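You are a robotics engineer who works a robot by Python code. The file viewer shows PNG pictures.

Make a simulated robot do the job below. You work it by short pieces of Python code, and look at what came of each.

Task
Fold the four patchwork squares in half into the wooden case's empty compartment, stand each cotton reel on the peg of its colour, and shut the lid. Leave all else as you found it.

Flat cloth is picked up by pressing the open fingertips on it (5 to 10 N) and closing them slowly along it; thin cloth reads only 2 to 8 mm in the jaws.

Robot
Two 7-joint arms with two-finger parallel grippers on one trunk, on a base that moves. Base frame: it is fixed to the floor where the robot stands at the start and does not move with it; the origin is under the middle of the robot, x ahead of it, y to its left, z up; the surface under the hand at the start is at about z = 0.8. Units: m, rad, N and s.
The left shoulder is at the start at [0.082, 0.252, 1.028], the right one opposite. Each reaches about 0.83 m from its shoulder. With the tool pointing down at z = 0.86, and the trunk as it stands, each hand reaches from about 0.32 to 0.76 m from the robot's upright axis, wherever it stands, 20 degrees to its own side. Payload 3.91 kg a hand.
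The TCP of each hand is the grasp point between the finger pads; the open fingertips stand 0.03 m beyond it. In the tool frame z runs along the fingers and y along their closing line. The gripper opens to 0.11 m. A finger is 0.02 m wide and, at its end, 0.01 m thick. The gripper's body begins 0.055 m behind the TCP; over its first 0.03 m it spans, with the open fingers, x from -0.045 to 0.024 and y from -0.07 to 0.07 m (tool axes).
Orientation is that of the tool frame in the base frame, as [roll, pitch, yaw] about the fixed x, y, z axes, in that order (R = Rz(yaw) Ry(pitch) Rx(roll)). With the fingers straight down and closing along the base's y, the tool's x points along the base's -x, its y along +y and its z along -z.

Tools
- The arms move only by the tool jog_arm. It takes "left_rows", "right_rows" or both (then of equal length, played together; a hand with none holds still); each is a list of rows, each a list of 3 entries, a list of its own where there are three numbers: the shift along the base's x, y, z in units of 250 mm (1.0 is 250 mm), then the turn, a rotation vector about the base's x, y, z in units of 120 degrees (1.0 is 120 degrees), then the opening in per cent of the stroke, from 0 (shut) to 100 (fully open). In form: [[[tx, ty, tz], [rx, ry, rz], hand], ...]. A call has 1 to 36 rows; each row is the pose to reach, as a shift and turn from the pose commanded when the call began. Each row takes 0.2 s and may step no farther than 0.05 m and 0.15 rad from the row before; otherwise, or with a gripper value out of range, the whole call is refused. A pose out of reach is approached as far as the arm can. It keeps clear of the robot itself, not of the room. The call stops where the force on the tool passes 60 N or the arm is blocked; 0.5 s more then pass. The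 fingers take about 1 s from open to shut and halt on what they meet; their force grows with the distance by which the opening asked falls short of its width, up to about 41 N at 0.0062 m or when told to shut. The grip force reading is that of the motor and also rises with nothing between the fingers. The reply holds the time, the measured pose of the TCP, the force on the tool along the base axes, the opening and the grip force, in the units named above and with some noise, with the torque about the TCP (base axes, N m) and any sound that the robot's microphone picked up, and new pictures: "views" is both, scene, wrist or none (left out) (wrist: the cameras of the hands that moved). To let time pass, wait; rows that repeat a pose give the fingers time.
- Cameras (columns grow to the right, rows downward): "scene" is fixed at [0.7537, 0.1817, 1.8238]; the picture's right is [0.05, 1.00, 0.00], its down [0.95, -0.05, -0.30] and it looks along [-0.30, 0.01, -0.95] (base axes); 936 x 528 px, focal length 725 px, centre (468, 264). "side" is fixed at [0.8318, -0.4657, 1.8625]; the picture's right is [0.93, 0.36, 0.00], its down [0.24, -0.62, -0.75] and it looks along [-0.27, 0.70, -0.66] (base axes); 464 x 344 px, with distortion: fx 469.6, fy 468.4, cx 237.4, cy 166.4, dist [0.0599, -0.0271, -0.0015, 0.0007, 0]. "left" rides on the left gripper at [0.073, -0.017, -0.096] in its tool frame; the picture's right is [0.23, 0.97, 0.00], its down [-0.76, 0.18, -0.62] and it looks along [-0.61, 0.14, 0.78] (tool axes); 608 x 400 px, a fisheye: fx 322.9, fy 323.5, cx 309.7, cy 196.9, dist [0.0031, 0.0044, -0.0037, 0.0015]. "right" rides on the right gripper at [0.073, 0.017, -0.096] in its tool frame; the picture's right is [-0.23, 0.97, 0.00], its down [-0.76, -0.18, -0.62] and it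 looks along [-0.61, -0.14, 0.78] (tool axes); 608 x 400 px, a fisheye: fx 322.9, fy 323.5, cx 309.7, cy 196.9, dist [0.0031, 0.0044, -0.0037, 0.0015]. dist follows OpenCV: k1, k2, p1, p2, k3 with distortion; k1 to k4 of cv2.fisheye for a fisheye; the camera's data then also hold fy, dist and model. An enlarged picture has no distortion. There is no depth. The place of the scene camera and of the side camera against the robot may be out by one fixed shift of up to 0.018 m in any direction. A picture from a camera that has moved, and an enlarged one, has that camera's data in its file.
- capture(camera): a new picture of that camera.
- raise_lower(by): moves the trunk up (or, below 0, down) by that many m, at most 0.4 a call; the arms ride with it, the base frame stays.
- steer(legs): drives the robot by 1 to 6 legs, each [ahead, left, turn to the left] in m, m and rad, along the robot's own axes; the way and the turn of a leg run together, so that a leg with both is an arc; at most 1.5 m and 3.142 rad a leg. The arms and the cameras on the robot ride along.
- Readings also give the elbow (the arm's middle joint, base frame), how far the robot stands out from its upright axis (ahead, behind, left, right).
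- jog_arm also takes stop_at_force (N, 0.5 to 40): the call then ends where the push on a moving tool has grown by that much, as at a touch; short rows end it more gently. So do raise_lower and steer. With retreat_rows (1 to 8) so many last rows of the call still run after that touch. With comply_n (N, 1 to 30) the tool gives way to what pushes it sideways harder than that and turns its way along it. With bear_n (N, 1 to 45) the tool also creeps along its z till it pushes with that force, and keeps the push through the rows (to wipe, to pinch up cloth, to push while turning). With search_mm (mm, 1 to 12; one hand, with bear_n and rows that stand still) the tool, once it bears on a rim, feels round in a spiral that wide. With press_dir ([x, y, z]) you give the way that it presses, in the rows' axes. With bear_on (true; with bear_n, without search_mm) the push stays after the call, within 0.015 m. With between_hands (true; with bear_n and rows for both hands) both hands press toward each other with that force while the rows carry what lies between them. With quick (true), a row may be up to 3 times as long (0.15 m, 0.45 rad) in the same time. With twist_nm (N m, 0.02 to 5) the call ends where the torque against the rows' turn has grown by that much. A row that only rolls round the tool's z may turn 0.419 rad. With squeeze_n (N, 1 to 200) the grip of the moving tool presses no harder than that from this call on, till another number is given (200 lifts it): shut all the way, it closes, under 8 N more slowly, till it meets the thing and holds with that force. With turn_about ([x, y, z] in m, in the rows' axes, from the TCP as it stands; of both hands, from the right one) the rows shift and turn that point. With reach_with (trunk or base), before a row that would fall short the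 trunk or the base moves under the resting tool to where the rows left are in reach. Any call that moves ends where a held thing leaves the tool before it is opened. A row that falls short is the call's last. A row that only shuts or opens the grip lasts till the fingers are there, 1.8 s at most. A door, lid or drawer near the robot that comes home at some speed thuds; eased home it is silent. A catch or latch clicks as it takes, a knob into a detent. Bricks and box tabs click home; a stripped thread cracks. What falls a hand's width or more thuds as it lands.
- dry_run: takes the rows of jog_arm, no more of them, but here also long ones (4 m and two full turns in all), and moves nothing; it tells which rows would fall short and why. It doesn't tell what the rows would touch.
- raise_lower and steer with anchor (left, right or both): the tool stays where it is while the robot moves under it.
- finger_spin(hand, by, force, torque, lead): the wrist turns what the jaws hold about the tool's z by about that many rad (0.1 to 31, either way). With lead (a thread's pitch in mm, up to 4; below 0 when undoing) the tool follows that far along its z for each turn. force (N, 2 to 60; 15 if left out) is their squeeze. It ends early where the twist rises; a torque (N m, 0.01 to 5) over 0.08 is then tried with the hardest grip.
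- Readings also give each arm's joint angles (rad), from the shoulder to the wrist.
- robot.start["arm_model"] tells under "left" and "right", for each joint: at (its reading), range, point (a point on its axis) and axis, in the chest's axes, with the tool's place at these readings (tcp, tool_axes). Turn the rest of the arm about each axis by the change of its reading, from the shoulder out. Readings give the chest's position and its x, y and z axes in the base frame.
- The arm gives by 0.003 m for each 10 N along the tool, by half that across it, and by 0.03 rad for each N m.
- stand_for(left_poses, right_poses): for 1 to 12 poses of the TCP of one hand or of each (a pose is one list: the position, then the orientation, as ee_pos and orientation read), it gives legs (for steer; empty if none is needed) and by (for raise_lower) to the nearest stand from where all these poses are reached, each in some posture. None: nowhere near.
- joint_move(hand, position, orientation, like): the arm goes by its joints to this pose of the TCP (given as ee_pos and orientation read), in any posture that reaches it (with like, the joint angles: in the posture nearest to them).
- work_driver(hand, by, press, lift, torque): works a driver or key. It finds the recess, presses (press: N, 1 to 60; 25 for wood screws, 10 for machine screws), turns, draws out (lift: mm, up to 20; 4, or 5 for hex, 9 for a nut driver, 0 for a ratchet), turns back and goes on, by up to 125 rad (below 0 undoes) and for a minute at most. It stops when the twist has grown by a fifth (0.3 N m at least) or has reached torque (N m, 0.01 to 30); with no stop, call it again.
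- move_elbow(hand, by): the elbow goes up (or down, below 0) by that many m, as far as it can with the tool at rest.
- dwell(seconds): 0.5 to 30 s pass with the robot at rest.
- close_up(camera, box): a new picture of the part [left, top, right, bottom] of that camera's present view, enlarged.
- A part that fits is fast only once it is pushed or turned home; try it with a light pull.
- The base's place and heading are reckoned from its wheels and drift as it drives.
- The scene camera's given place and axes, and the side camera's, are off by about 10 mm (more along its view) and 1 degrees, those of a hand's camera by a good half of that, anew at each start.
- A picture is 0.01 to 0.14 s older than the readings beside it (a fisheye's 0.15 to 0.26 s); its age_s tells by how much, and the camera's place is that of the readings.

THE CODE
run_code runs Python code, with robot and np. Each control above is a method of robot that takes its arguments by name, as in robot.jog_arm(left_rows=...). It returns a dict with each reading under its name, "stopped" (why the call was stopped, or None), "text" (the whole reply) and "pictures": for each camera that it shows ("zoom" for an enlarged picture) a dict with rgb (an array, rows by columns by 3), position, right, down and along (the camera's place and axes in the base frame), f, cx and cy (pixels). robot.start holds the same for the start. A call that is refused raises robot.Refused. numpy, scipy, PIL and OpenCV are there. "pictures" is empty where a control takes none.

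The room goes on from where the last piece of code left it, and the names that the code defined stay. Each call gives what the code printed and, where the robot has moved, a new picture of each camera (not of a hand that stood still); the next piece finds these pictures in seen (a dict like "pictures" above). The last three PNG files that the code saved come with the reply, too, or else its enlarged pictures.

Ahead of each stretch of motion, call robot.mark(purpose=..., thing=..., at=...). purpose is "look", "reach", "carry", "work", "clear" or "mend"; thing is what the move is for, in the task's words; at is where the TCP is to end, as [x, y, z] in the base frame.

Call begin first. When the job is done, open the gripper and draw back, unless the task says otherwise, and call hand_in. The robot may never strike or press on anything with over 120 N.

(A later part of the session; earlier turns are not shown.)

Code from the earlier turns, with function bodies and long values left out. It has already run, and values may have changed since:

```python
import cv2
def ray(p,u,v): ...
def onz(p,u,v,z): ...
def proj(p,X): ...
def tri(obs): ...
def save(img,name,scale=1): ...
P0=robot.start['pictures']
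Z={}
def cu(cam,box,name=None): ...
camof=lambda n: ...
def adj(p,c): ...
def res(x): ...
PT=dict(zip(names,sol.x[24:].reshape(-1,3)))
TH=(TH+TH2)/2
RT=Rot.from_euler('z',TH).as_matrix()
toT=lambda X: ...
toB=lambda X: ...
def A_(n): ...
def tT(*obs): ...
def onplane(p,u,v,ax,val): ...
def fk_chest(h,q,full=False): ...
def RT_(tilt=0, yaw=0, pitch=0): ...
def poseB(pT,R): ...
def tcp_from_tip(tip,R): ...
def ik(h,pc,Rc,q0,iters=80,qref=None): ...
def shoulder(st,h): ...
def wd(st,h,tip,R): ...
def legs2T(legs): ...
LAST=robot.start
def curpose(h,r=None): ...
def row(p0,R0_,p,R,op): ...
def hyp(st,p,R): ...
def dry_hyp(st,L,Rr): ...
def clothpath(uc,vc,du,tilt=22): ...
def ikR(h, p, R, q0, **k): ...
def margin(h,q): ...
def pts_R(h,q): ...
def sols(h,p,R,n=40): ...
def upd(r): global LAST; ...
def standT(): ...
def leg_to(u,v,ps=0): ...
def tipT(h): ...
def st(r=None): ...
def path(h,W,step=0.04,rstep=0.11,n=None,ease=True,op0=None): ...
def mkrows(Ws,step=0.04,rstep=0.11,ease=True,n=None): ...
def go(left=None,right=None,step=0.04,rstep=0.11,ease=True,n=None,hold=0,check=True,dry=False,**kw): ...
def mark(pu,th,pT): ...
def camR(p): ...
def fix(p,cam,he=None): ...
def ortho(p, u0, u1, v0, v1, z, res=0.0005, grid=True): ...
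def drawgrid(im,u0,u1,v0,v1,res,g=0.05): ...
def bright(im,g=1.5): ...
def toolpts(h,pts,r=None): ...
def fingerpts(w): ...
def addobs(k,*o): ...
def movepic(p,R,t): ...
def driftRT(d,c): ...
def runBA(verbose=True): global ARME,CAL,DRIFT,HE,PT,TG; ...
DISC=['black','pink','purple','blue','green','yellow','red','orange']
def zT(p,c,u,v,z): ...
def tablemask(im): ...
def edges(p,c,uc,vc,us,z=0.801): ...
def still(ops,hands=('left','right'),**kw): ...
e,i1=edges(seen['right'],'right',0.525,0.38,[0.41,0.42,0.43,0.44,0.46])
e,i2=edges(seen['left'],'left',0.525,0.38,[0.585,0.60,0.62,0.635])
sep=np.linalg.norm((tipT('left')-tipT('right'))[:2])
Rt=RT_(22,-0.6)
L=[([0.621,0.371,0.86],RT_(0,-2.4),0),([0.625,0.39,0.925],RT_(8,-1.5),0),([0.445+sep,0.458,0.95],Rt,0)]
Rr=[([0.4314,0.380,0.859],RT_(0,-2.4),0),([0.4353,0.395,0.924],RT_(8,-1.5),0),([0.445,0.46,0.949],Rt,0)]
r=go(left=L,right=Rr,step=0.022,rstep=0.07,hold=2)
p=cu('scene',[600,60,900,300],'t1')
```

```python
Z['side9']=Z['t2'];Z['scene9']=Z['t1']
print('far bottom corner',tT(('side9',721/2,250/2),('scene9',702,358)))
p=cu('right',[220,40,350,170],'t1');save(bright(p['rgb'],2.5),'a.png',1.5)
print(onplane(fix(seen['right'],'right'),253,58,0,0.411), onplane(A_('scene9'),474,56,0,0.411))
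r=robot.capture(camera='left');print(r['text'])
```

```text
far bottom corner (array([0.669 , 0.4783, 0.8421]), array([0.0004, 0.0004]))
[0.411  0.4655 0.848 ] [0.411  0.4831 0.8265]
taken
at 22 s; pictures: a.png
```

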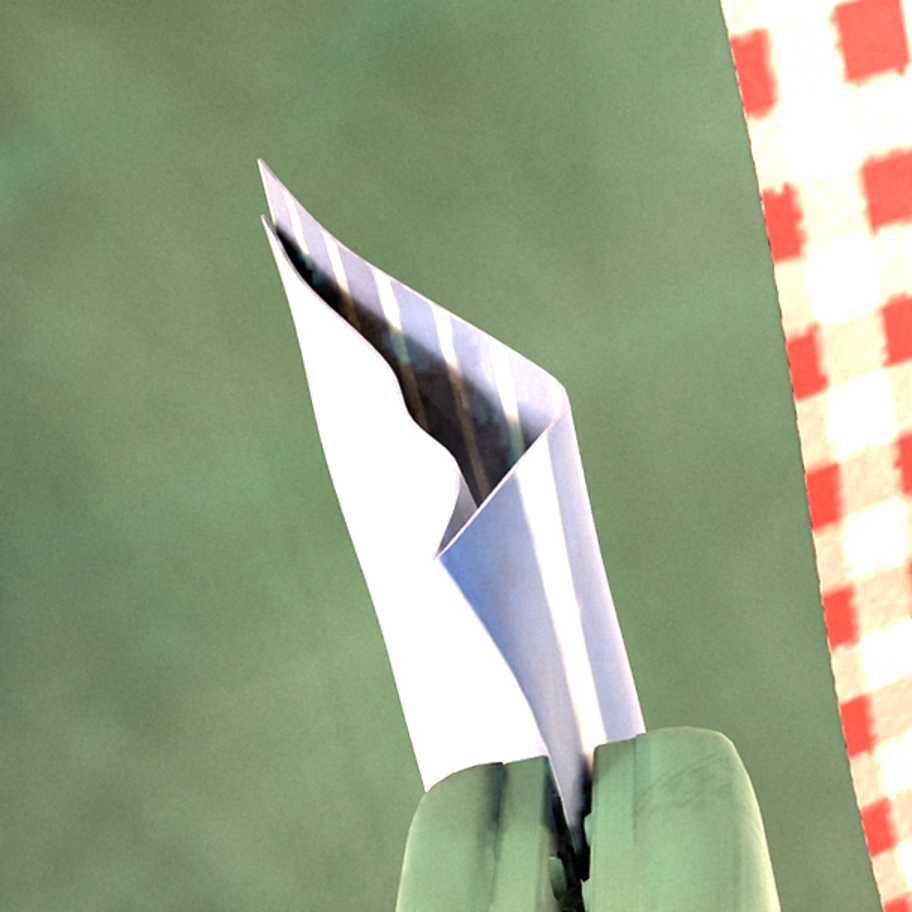

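```python
def laypath(u,zf=0.824,vf=0.032,tilt=22):
    return [([u,0.10,0.893],RT_(tilt)),([u,0.06,0.852],RT_(tilt)),([u,vf,zf],RT_(tilt)),([u,vf-0.012,zf+0.012],RT_(tilt)),([u,vf-0.02,zf+0.06],RT_(10))]
for stv in(0.02,0.04,0.06,0.08):
    print(stv,dry_hyp((0.118,stv,-0.58),laypath(0.681),laypath(0.491))['text'])
```

```text
0.02 every row is in reach
0.04 every row is in reach
0.06 left hand would fall short: row 3 (row 3: the arm would meet the robot's body; short by 0.009 m and 0.0 rad; the last pose is in reach with the trunk moved by 0.15 m; with reach_with the robot looks for a place from which the rows are in reach)
0.08 left hand would fall short: row 3, 4, 5 (row 3: the arm would meet the robot's body; short by 0.037 m and 0.0 rad; no clear posture reaches the last pose from here; it does with the base 0.0 m ahead and -0.1 to the left; it does with the tool turned by [-0.244, -0.105, 0.0] rad about the base axes; with reach_with the robot looks for a place from which the rows are in reach)
at 22 s; pictures: scene, side
```

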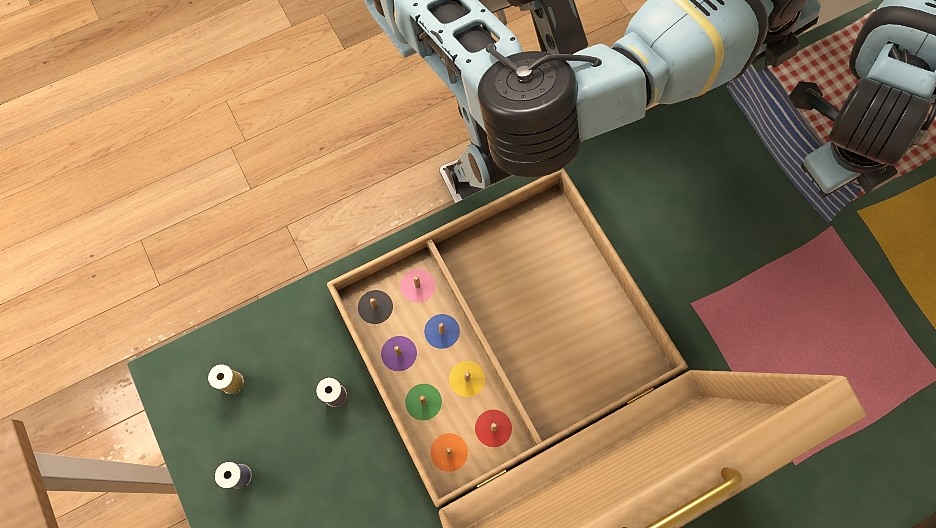

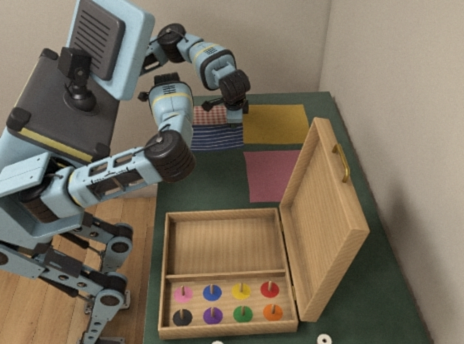

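```python
mark('carry','blue striped patchwork square',[0.491,0.15,0.974])
r=upd(robot.steer(legs=[leg_to(0.118,0.035,-0.3)]));st(r)
```

```text
stopped: None | t 24.6
stand [0.1213 0.0398 0.275 ] out [0.61, 0.32, 0.38, 0.32] chest [0.1537, 0.1109, 1.0392]
left tip [0.6823 0.1749 0.9464] rot [21.9  0.4 -0.1] F [-0.5 -0.6  0.1] w 0.002 g 16.1 q [ 2.57  0.26 -1.81  1.37  1.79 -1.87  1.03]
right tip [0.4925 0.174  0.9455] rot [21.8 -0.2 -0.2] F [ 0.5 -0.   0.1] w 0.0017 g 41.0 q [ 2.54  0.09 -1.54  1.83 -1.27  1.16 -1.39]
at 25 s; pictures: scene, right, left, side
```

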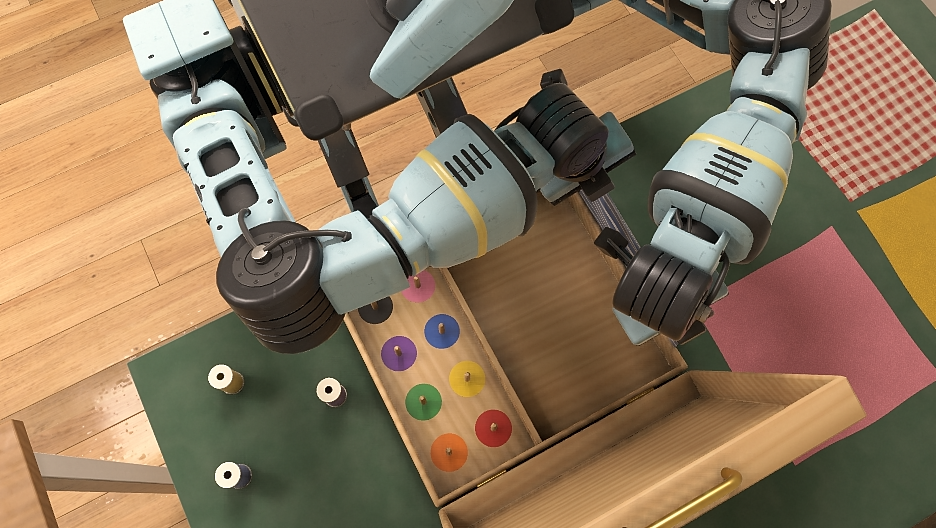

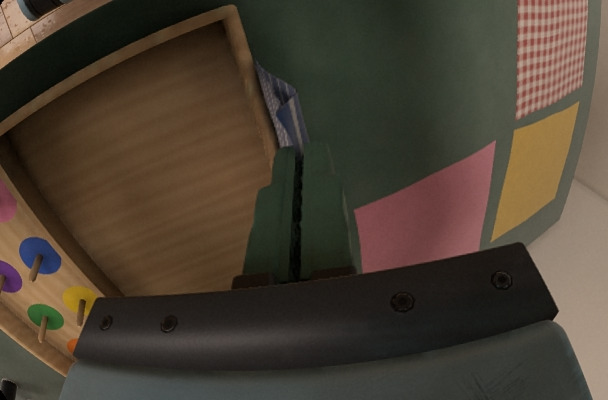

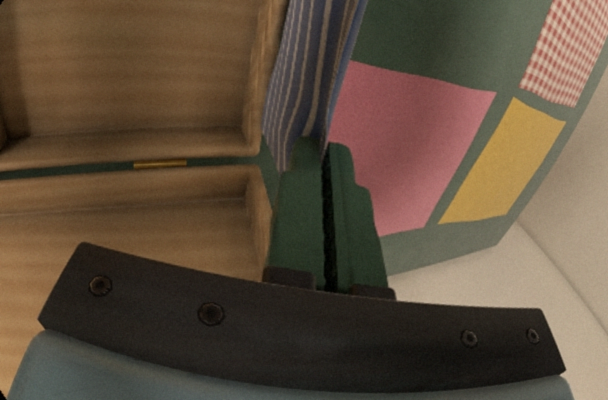

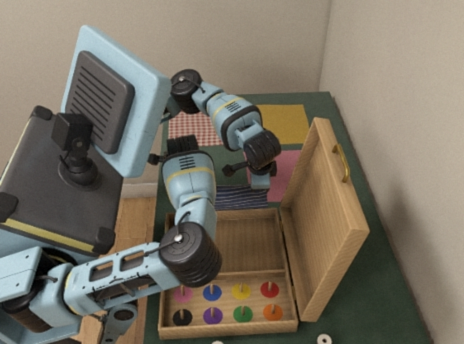

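```python
def caselines():
    u0,u1,v0,v1,z=0.422,0.751,-0.183,0.189,0.8434
    return [[(u0,v0,z),(u0,v1,z),(u1,v1,z),(u1,v0,z),(u0,v0,z)],[(u0+.011,-0.031,0.835),(u1-.011,-0.031,0.835)]]
def overlay(p,c,off=(0,0),sc=2,g=1.6,lines=None):
    im=cv2.resize(bright(p['rgb'],g),None,fx=sc,fy=sc,interpolation=cv2.INTER_CUBIC);q=fix(p,c)
    for ln in lines or caselines():
        ln=np.array(ln)+[off[0],off[1],0]
        for a,b in zip(ln[:-1],ln[1:]):
            X=np.linspace(a,b,60)@RT.T
            for x in proj(q,X):
                if np.abs(x).max()<5000:cv2.circle(im,(int((x[0]+.5)*sc),int((x[1]+.5)*sc)),1,(0,255,255),-1)
    for k in DISC:
        x=proj(q,PT[k]+toB([off[0],off[1],0]))[0]
        if np.abs(x).max()<5000:cv2.drawMarker(im,(int((x[0]+.5)*sc),int((x[1]+.5)*sc)),(255,255,255),cv2.MARKER_CROSS,8,1)
    return im
save(overlay(seen['right'],'right'),'a.png');save(overlay(seen['left'],'left'),'b.png')
print(zT(seen['right'],'right',236,4,0.8434),zT(seen['right'],'right',39,254,0.8167),zT(seen['right'],'right',44,317,0.8167),zT(seen['left'],'left',261,153,0.8434))
```

```text
[0.419  0.1817 0.8434] [ 0.5441 -0.079   0.8167] [ 0.6201 -0.1477  0.8167] [0.7457 0.1846 0.8434]
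at 25 s; pictures: a.png, b.png
```

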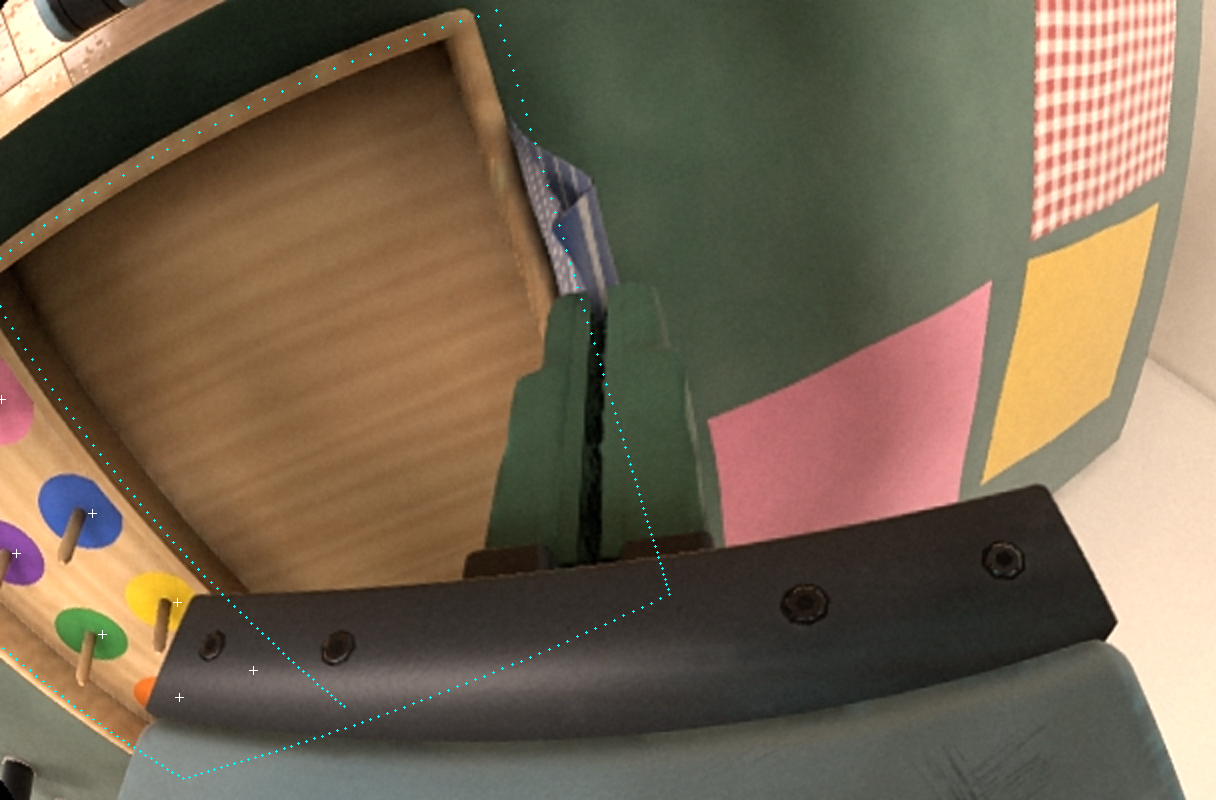

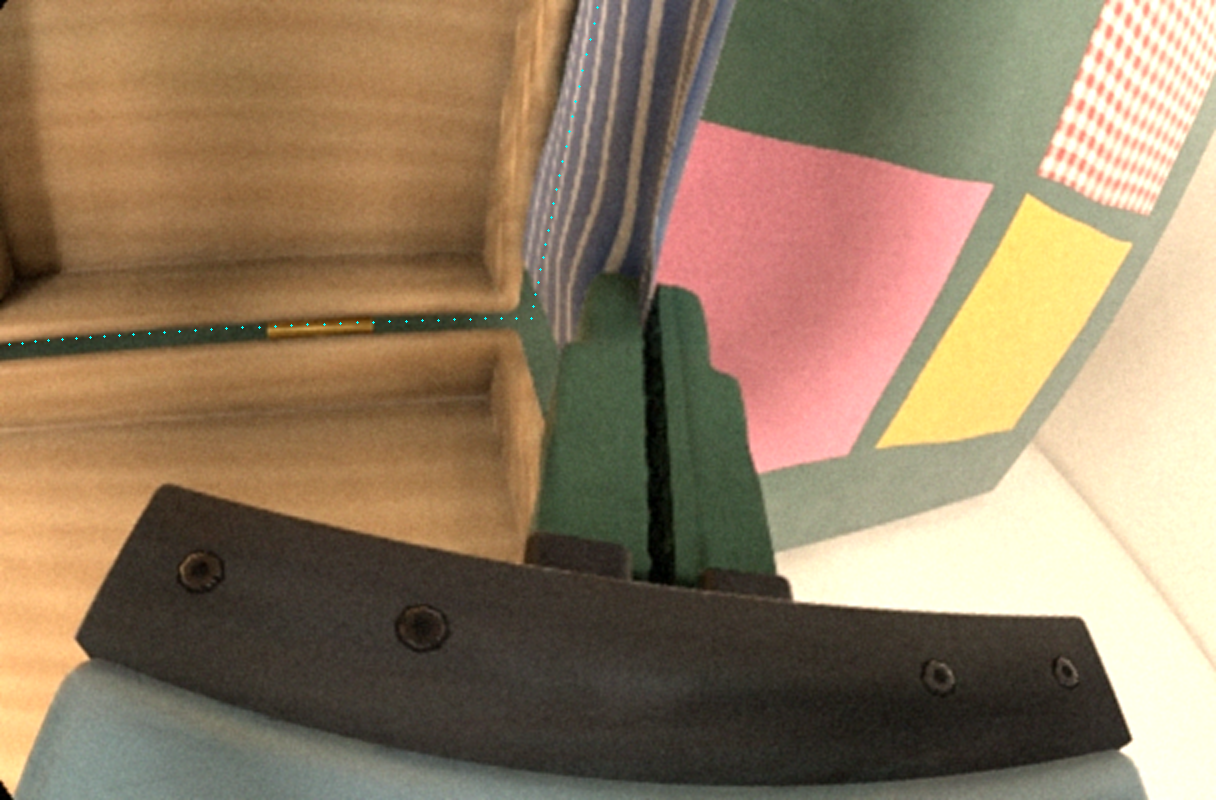

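```python
mark('carry','blue striped patchwork square',[0.4875,0.017,0.854])
Rt=RT_(22,0)
def lay(u,dv=0,dz=0):return [([u,0.14+dv,0.93+dz*0.5],Rt,0),([u,0.095+dv,0.895+dz],Rt,0),([u,0.057+dv,0.855+dz],Rt,0),([u,0.028+dv,0.827+dz],Rt,0)]
r=go(left=lay(0.4875+sep,0,0.001),right=lay(0.4875),step=0.018,hold=1);st(r)
p=cu('side',[150,190,310,310],'t2');save(bright(p['rgb'],1.3),'b.png',2)
p=cu('right',[150,0,560,300],'t1');save(bright(p['rgb'],2),'a.png',1.5)
```

```text
stopped: None | t 27.8
stand [0.1212 0.0402 0.3896] out [0.6, 0.32, 0.32, 0.46] chest [0.1532, 0.1124, 1.0393]
left tip [0.677  0.0296 0.8276] rot [21.8  0.2  0.2] F [-0.1  0.2  0.3] w 0.002 g 16.1 q [ 2.33 -0.15 -1.84  1.03  1.71 -1.75  1.14]
right tip [0.4878 0.0291 0.827 ] rot [21.8 -0.1 -0.1] F [0.7 0.  0.3] w 0.0017 g 41.4 q [ 2.37  0.53 -1.76  2.26 -1.56  1.02 -1.4 ]
at 28 s; pictures: scene, right, left, side, b.png, a.png
```

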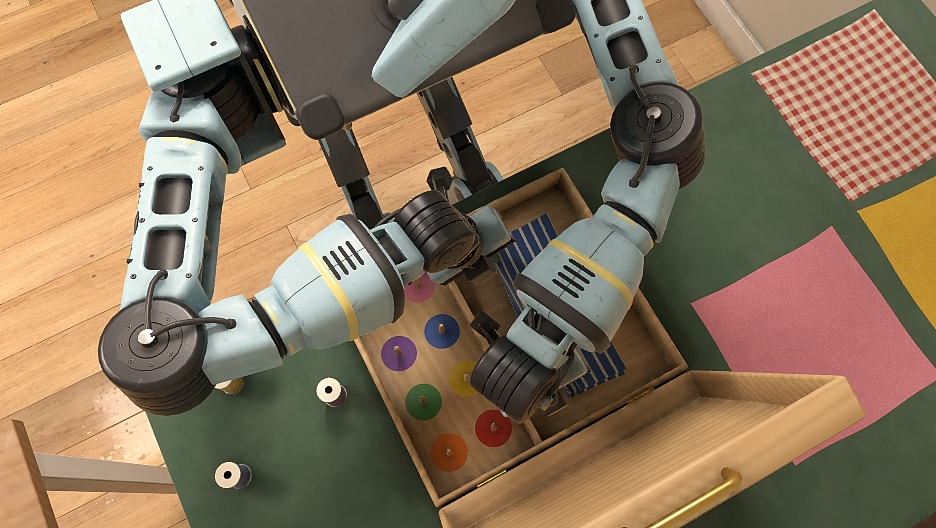

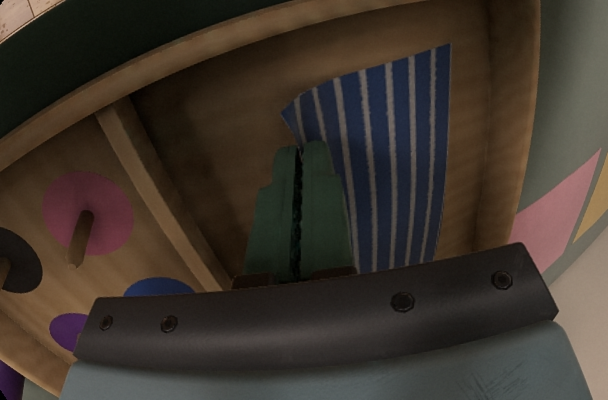

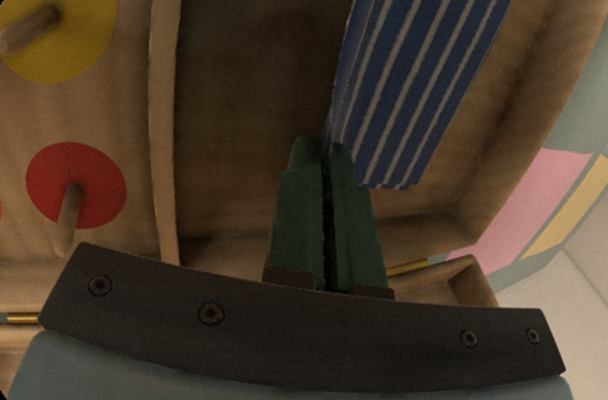

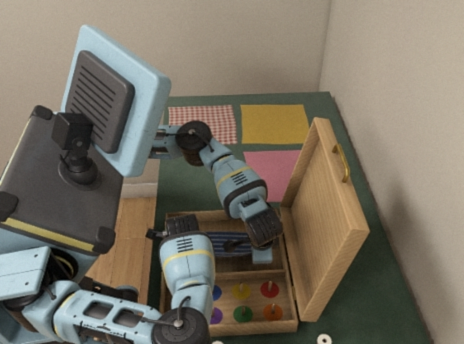

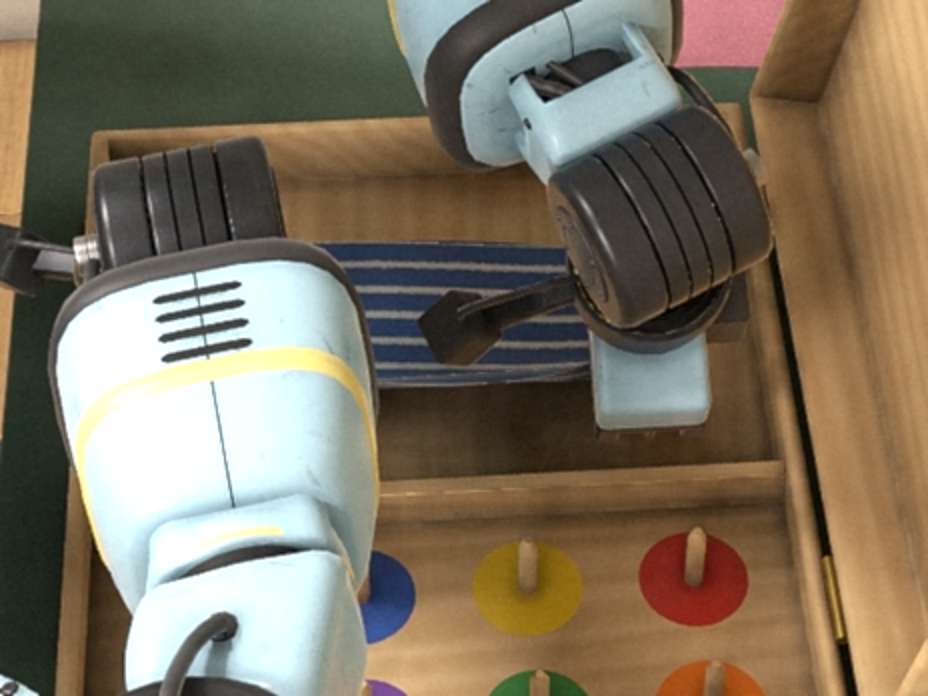

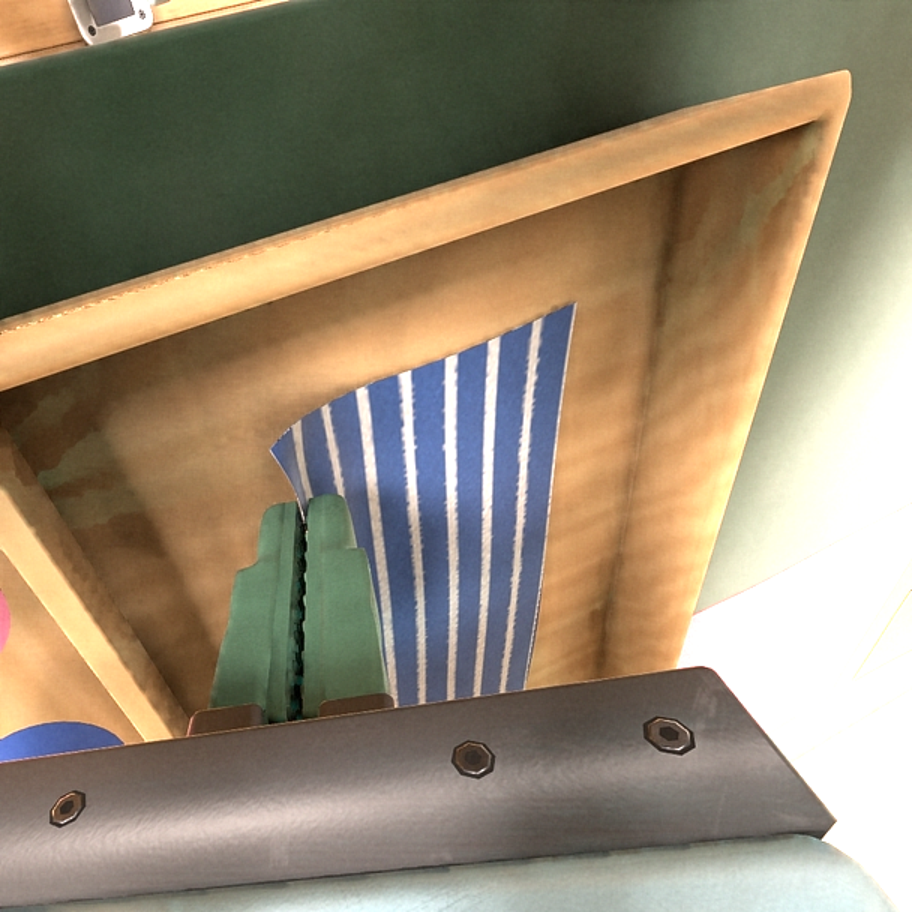

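```python
mark('clear','blue striped patchwork square',[0.49,0.10,0.96])
def release(u,v,z):return [([u,v-0.003,z+0.004],Rt,18),([u,v-0.010,z+0.010],Rt,34)]
def rise(u,v,z,vend):return [([u,v-0.016,z+0.035],RT_(19),42),([u,v+0.005,z+0.08],RT_(10),48),([u,vend,0.935],RT_(0),48)]
r=go(left=release(0.677,0.029,0.828),right=release(0.4878,0.029,0.827),n=4,ease=False,hold=1)
r=go(left=rise(0.677,0.029,0.828,0.10),right=rise(0.4878,0.029,0.827,0.10),step=0.03);st(r)
p=cu('right',[100,0,520,300],'t1');save(bright(p['rgb'],2),'a.png',1.5)
p=cu('left',[100,0,520,300],'t1');save(bright(p['rgb'],2),'b.png',1.5)
```

```text
stopped: None | t 31.2
stand [0.1212 0.0402 0.275 ] out [0.6, 0.32, 0.38, 0.32] chest [0.1534, 0.1122, 1.0392]
left tip [0.6764 0.0992 0.9352] rot [-0.1 -0.1  0.1] F [-0.   0.1  0.3] w 0.0517 g 0.0 q [ 2.45  0.3  -1.6   1.41  1.83 -1.67  1.12]
right tip [0.487  0.0999 0.9349] rot [ 0.4 -0.  -0.3] F [ 0.3  0.1 -0.4] w 0.0517 g 0.0 q [ 2.64  0.08 -1.62  1.82 -1.11  1.44 -1.43]
at 31 s; pictures: scene, right, left, side, a.png, b.png
```

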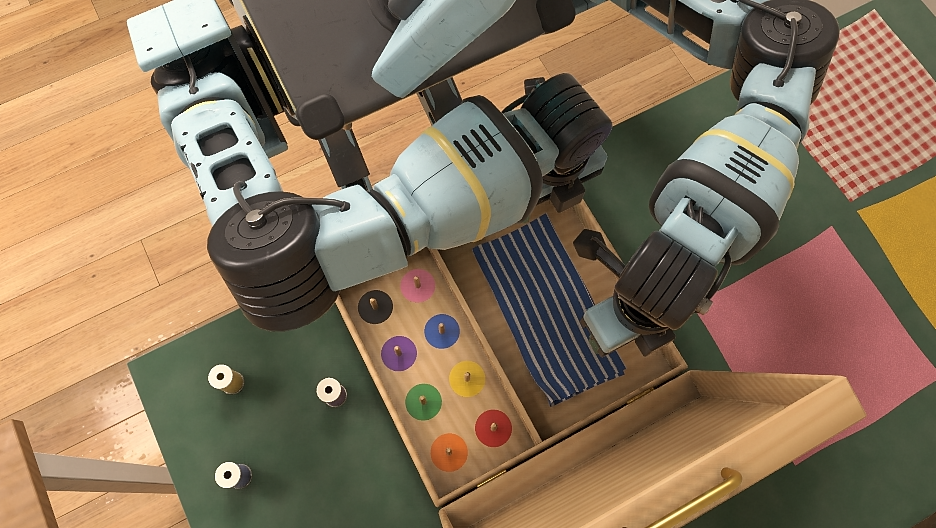

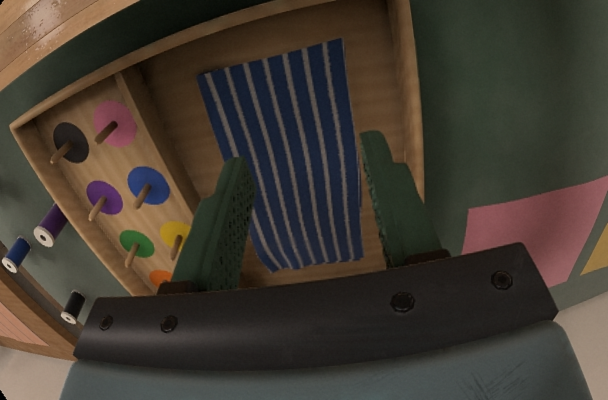

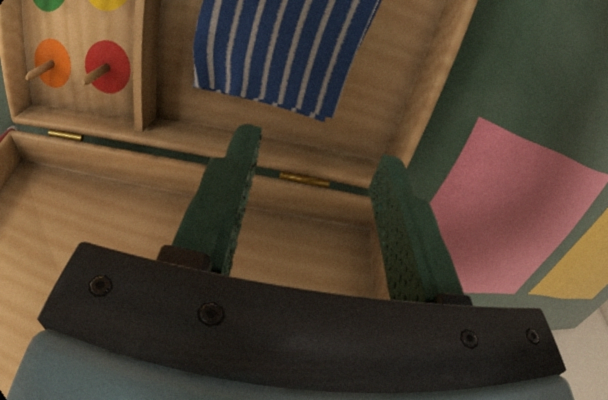

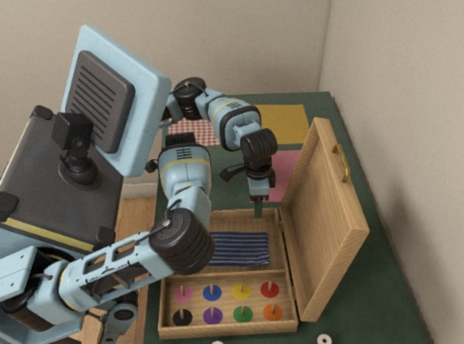

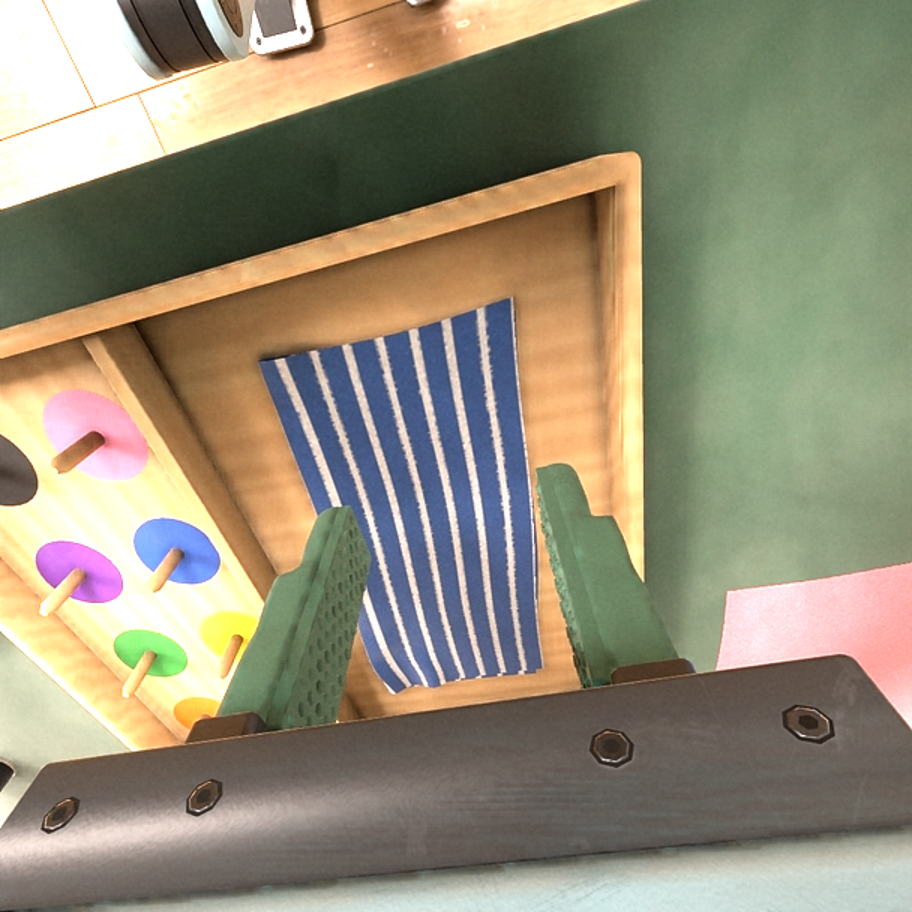

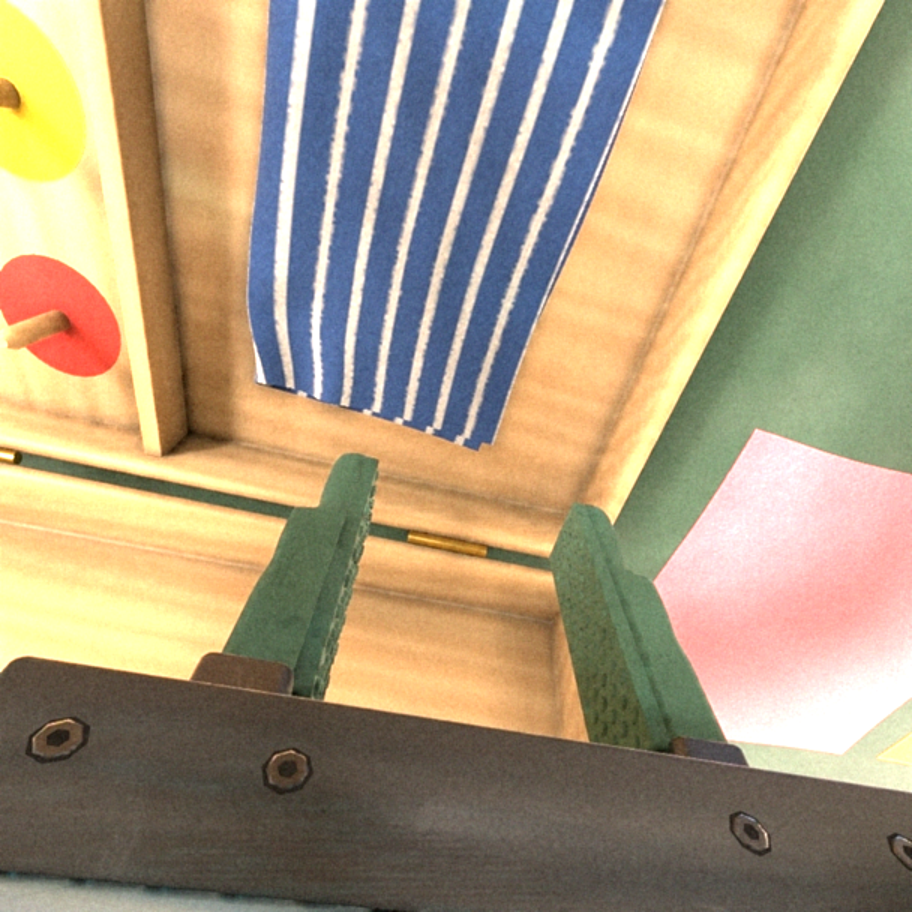

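```python
KEEP={'afterblue':(dict(seen),dict(LAST))}
def legs_to(*pts):
    x,y,hd=LAST['robot x, y, heading'];out=[]
    for u,v,ps in pts:
        tg=toB([u,v,0])[:2];d=tg-[x,y];c,s_=np.cos(hd),np.sin(hd);d=np.array([c*d[0]+s_*d[1],-s_*d[0]+c*d[1]])
        t=TH+np.radians(ps)-hd if ps is not None else 0.
        if abs(t)>1e-4:d=np.linalg.solve(np.array([[np.sin(t),-(1-np.cos(t))],[1-np.cos(t),np.sin(t)]])/t,d)
        out.append([float(d[0]),float(d[1]),float(t)]);x,y=tg;hd+=t
    return out
def pick(u,v):return [([u,v,0.9],RT_()),([u,v,0.8],RT_())]
for stv in((0.24,0.315,0.3),(0.24,0.29,0.3),(0.23,0.30,0.3)):print(dry_hyp(stv,pick(0.89,0.376),pick(0.70,0.376))['text'])
mark('reach','pink patchwork square',[0.70,0.376,0.96])
r=upd(robot.steer(legs=legs_to((0.13,0.21,None),(0.24,0.305,None))));st(r)
```

```text
every row is in reach
every row is in reach
every row is in reach
stopped: None | t 34.7
stand [0.231  0.2986 0.4469] out [0.6, 0.32, 0.38, 0.32] chest [0.1507, 0.3946, 1.0393]
left tip [0.7924 0.3596 0.9351] rot [-0.1 -0.1  0.3] F [-0.1 -0.  -0.2] w 0.0517 g 0.0 q [ 2.45  0.3  -1.6   1.4   1.83 -1.67  1.12]
right tip [0.6024 0.3594 0.9349] rot [0.3 0.1 0. ] F [0.3 0.3 0.3] w 0.0517 g 0.0 q [ 2.64  0.08 -1.62  1.82 -1.11  1.44 -1.44]
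at 35 s; pictures: scene, right, left, side
```

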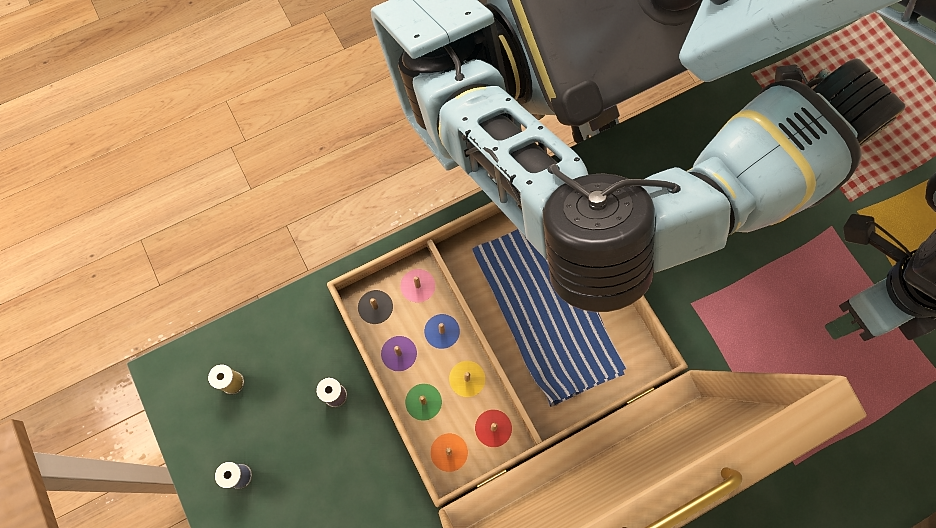

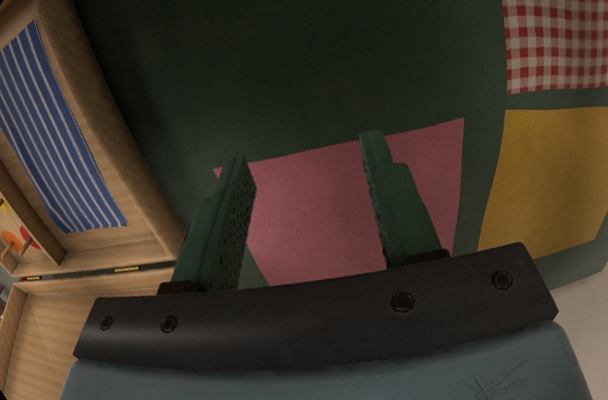

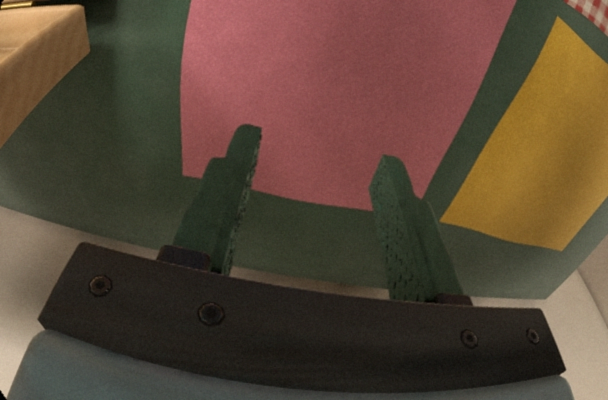

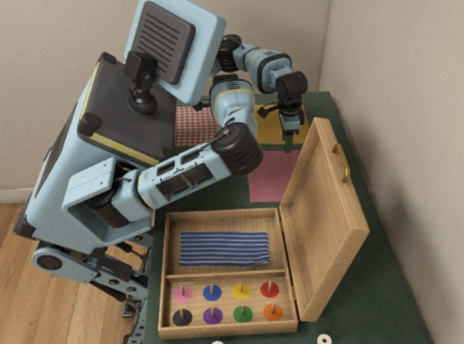

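```python
e,i1=edges(seen['right'],'right',0.80,0.376,[0.68,0.69,0.70,0.71,0.73]);print(e)
e,i2=edges(seen['left'],'left',0.80,0.376,[0.80,0.84,0.87,0.885,0.90,0.91]);print(e)
e,i3=edges(P0['scene'],'scene',0.80,0.382,[0.68,0.69,0.70,0.71,0.73,0.8,0.84,0.87,0.885,0.90,0.91]);print(e)
save(np.hstack([i1,i2]),'o.png')
```

```text
[[0.68   0.2477 0.4978 0.3728 0.25  ]
 [0.69      nan 0.4972    nan    nan]
 [0.7       nan 0.4972    nan    nan]
 [0.71      nan 0.4978    nan    nan]
 [0.73   0.2672 0.4982 0.3827 0.231 ]]
[[0.8    0.2457 0.4998 0.3728 0.254 ]
 [0.84   0.2462 0.4982 0.3722 0.252 ]
 [0.87   0.2482 0.4988 0.3735 0.2505]
 [0.885  0.2492 0.4998 0.3745 0.2505]
 [0.9    0.2497    nan    nan    nan]
 [0.91   0.2502    nan    nan    nan]]
[[0.68   0.2552 0.5078 0.3815 0.2525]
 [0.69   0.2552 0.5072 0.3812 0.252 ]
 [0.7    0.2552 0.5072 0.3812 0.252 ]
 [0.71   0.2557 0.5068 0.3812 0.251 ]
 [0.73   0.2552 0.5072 0.3812 0.252 ]
 [0.8       nan 0.5072    nan    nan]
 [0.84      nan 0.5058    nan    nan]
 [0.87      nan 0.5058    nan    nan]
 [0.885     nan 0.5068    nan    nan]
 [0.9       nan 0.5078    nan    nan]
 [0.91      nan 0.5042    nan    nan]]
at 35 s; pictures: o.png
```

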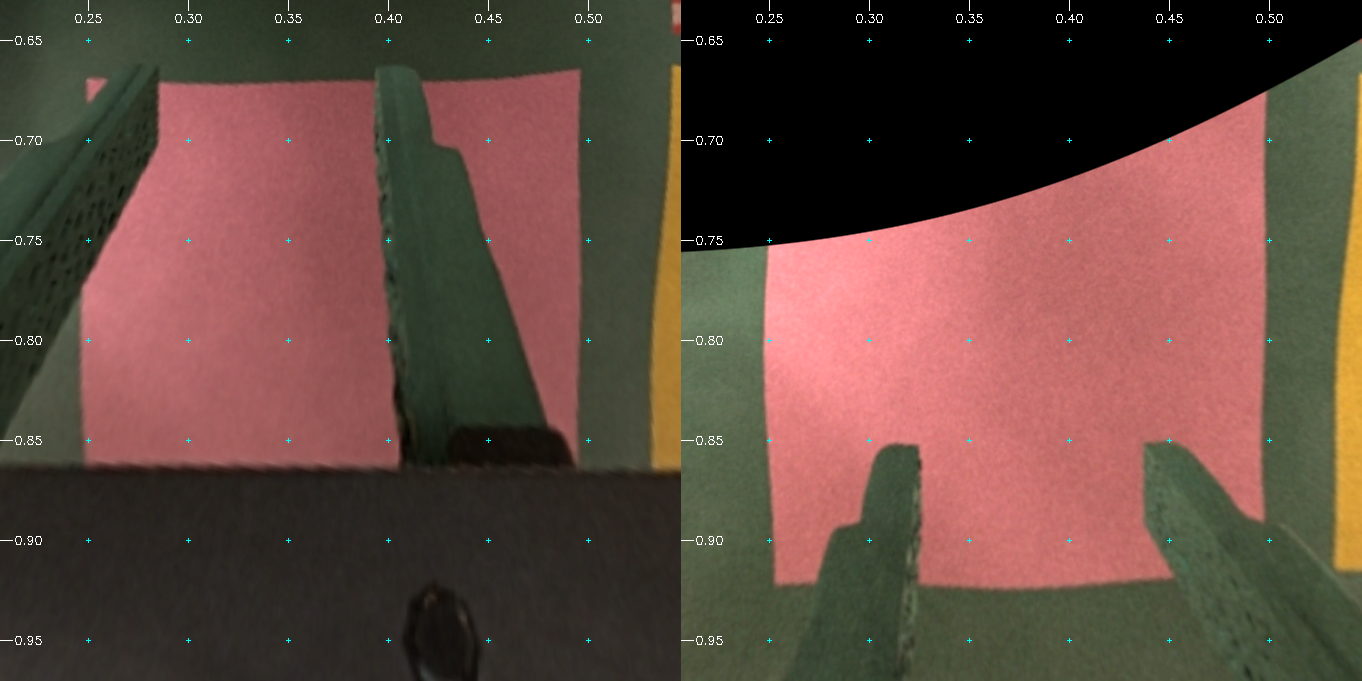

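```python
def pinch(name,near,far,yaw):
    R=RT_(0,yaw)
    mark('reach',name,[near[0],near[1],0.831])
    r=go(left=[([far[0],far[1],0.845],R,48),([far[0],far[1],0.807],R,48)],right=[([near[0],near[1],0.844],R,48),([near[0],near[1],0.8055],R,48)],step=0.03);st(r)
    mark('work',name,[near[0],near[1],0.831])
    r=still([48]*5+[42,36,30,24,18,12,6,0,0,0],bear_n=7);st(r)
    p=cu('right',[80,30,560,300],'t1');save(bright(p['rgb'],2),'a.png',1.5)
    p=cu('left',[80,0,560,300],'t1');save(bright(p['rgb'],2),'b.png',1.5)
pinch('pink patchwork square',(0.702,0.3725),(0.892,0.3745),0.5)
```

```text
stopped: None | t 36.7
stand [0.2313 0.2988 0.4469] out [0.71, 0.32, 0.34, 0.31] chest [0.151, 0.3948, 1.0386]
left tip [0.8918 0.3742 0.8064] rot [-0.1  0.1  0.5] F [-0.1 -0.   0.1] w 0.0517 g 0.0 q [ 2.22  0.13 -1.7   0.91  1.69 -1.51  0.77]
right tip [0.7022 0.3726 0.8056] rot [ 0.1 -0.2  0.4] F [-0.1  0.   0.1] w 0.0517 g 0.0 q [ 2.39 -0.   -1.83  1.53 -1.33  1.32 -1.67]
stopped: None | t 41.6
stand [0.2313 0.2988 0.4469] out [0.71, 0.32, 0.34, 0.31] chest [0.1501, 0.3945, 1.0386]
left tip [0.8914 0.3736 0.8011] rot [-0.2  0.1  0.4] F [-1.8 -0.2  9. ] w 0.002 g 41.0 q [ 2.21  0.13 -1.69  0.9   1.68 -1.5   0.77]
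right tip [0.7018 0.372  0.8011] rot [ 0.1 -0.3  0.2] F [ 1.2 -0.7  5.8] w 0.002 g 34.6 q [ 2.38 -0.   -1.84  1.53 -1.35  1.32 -1.66]
at 42 s; pictures: scene, right, left, side, a.png, b.png
```

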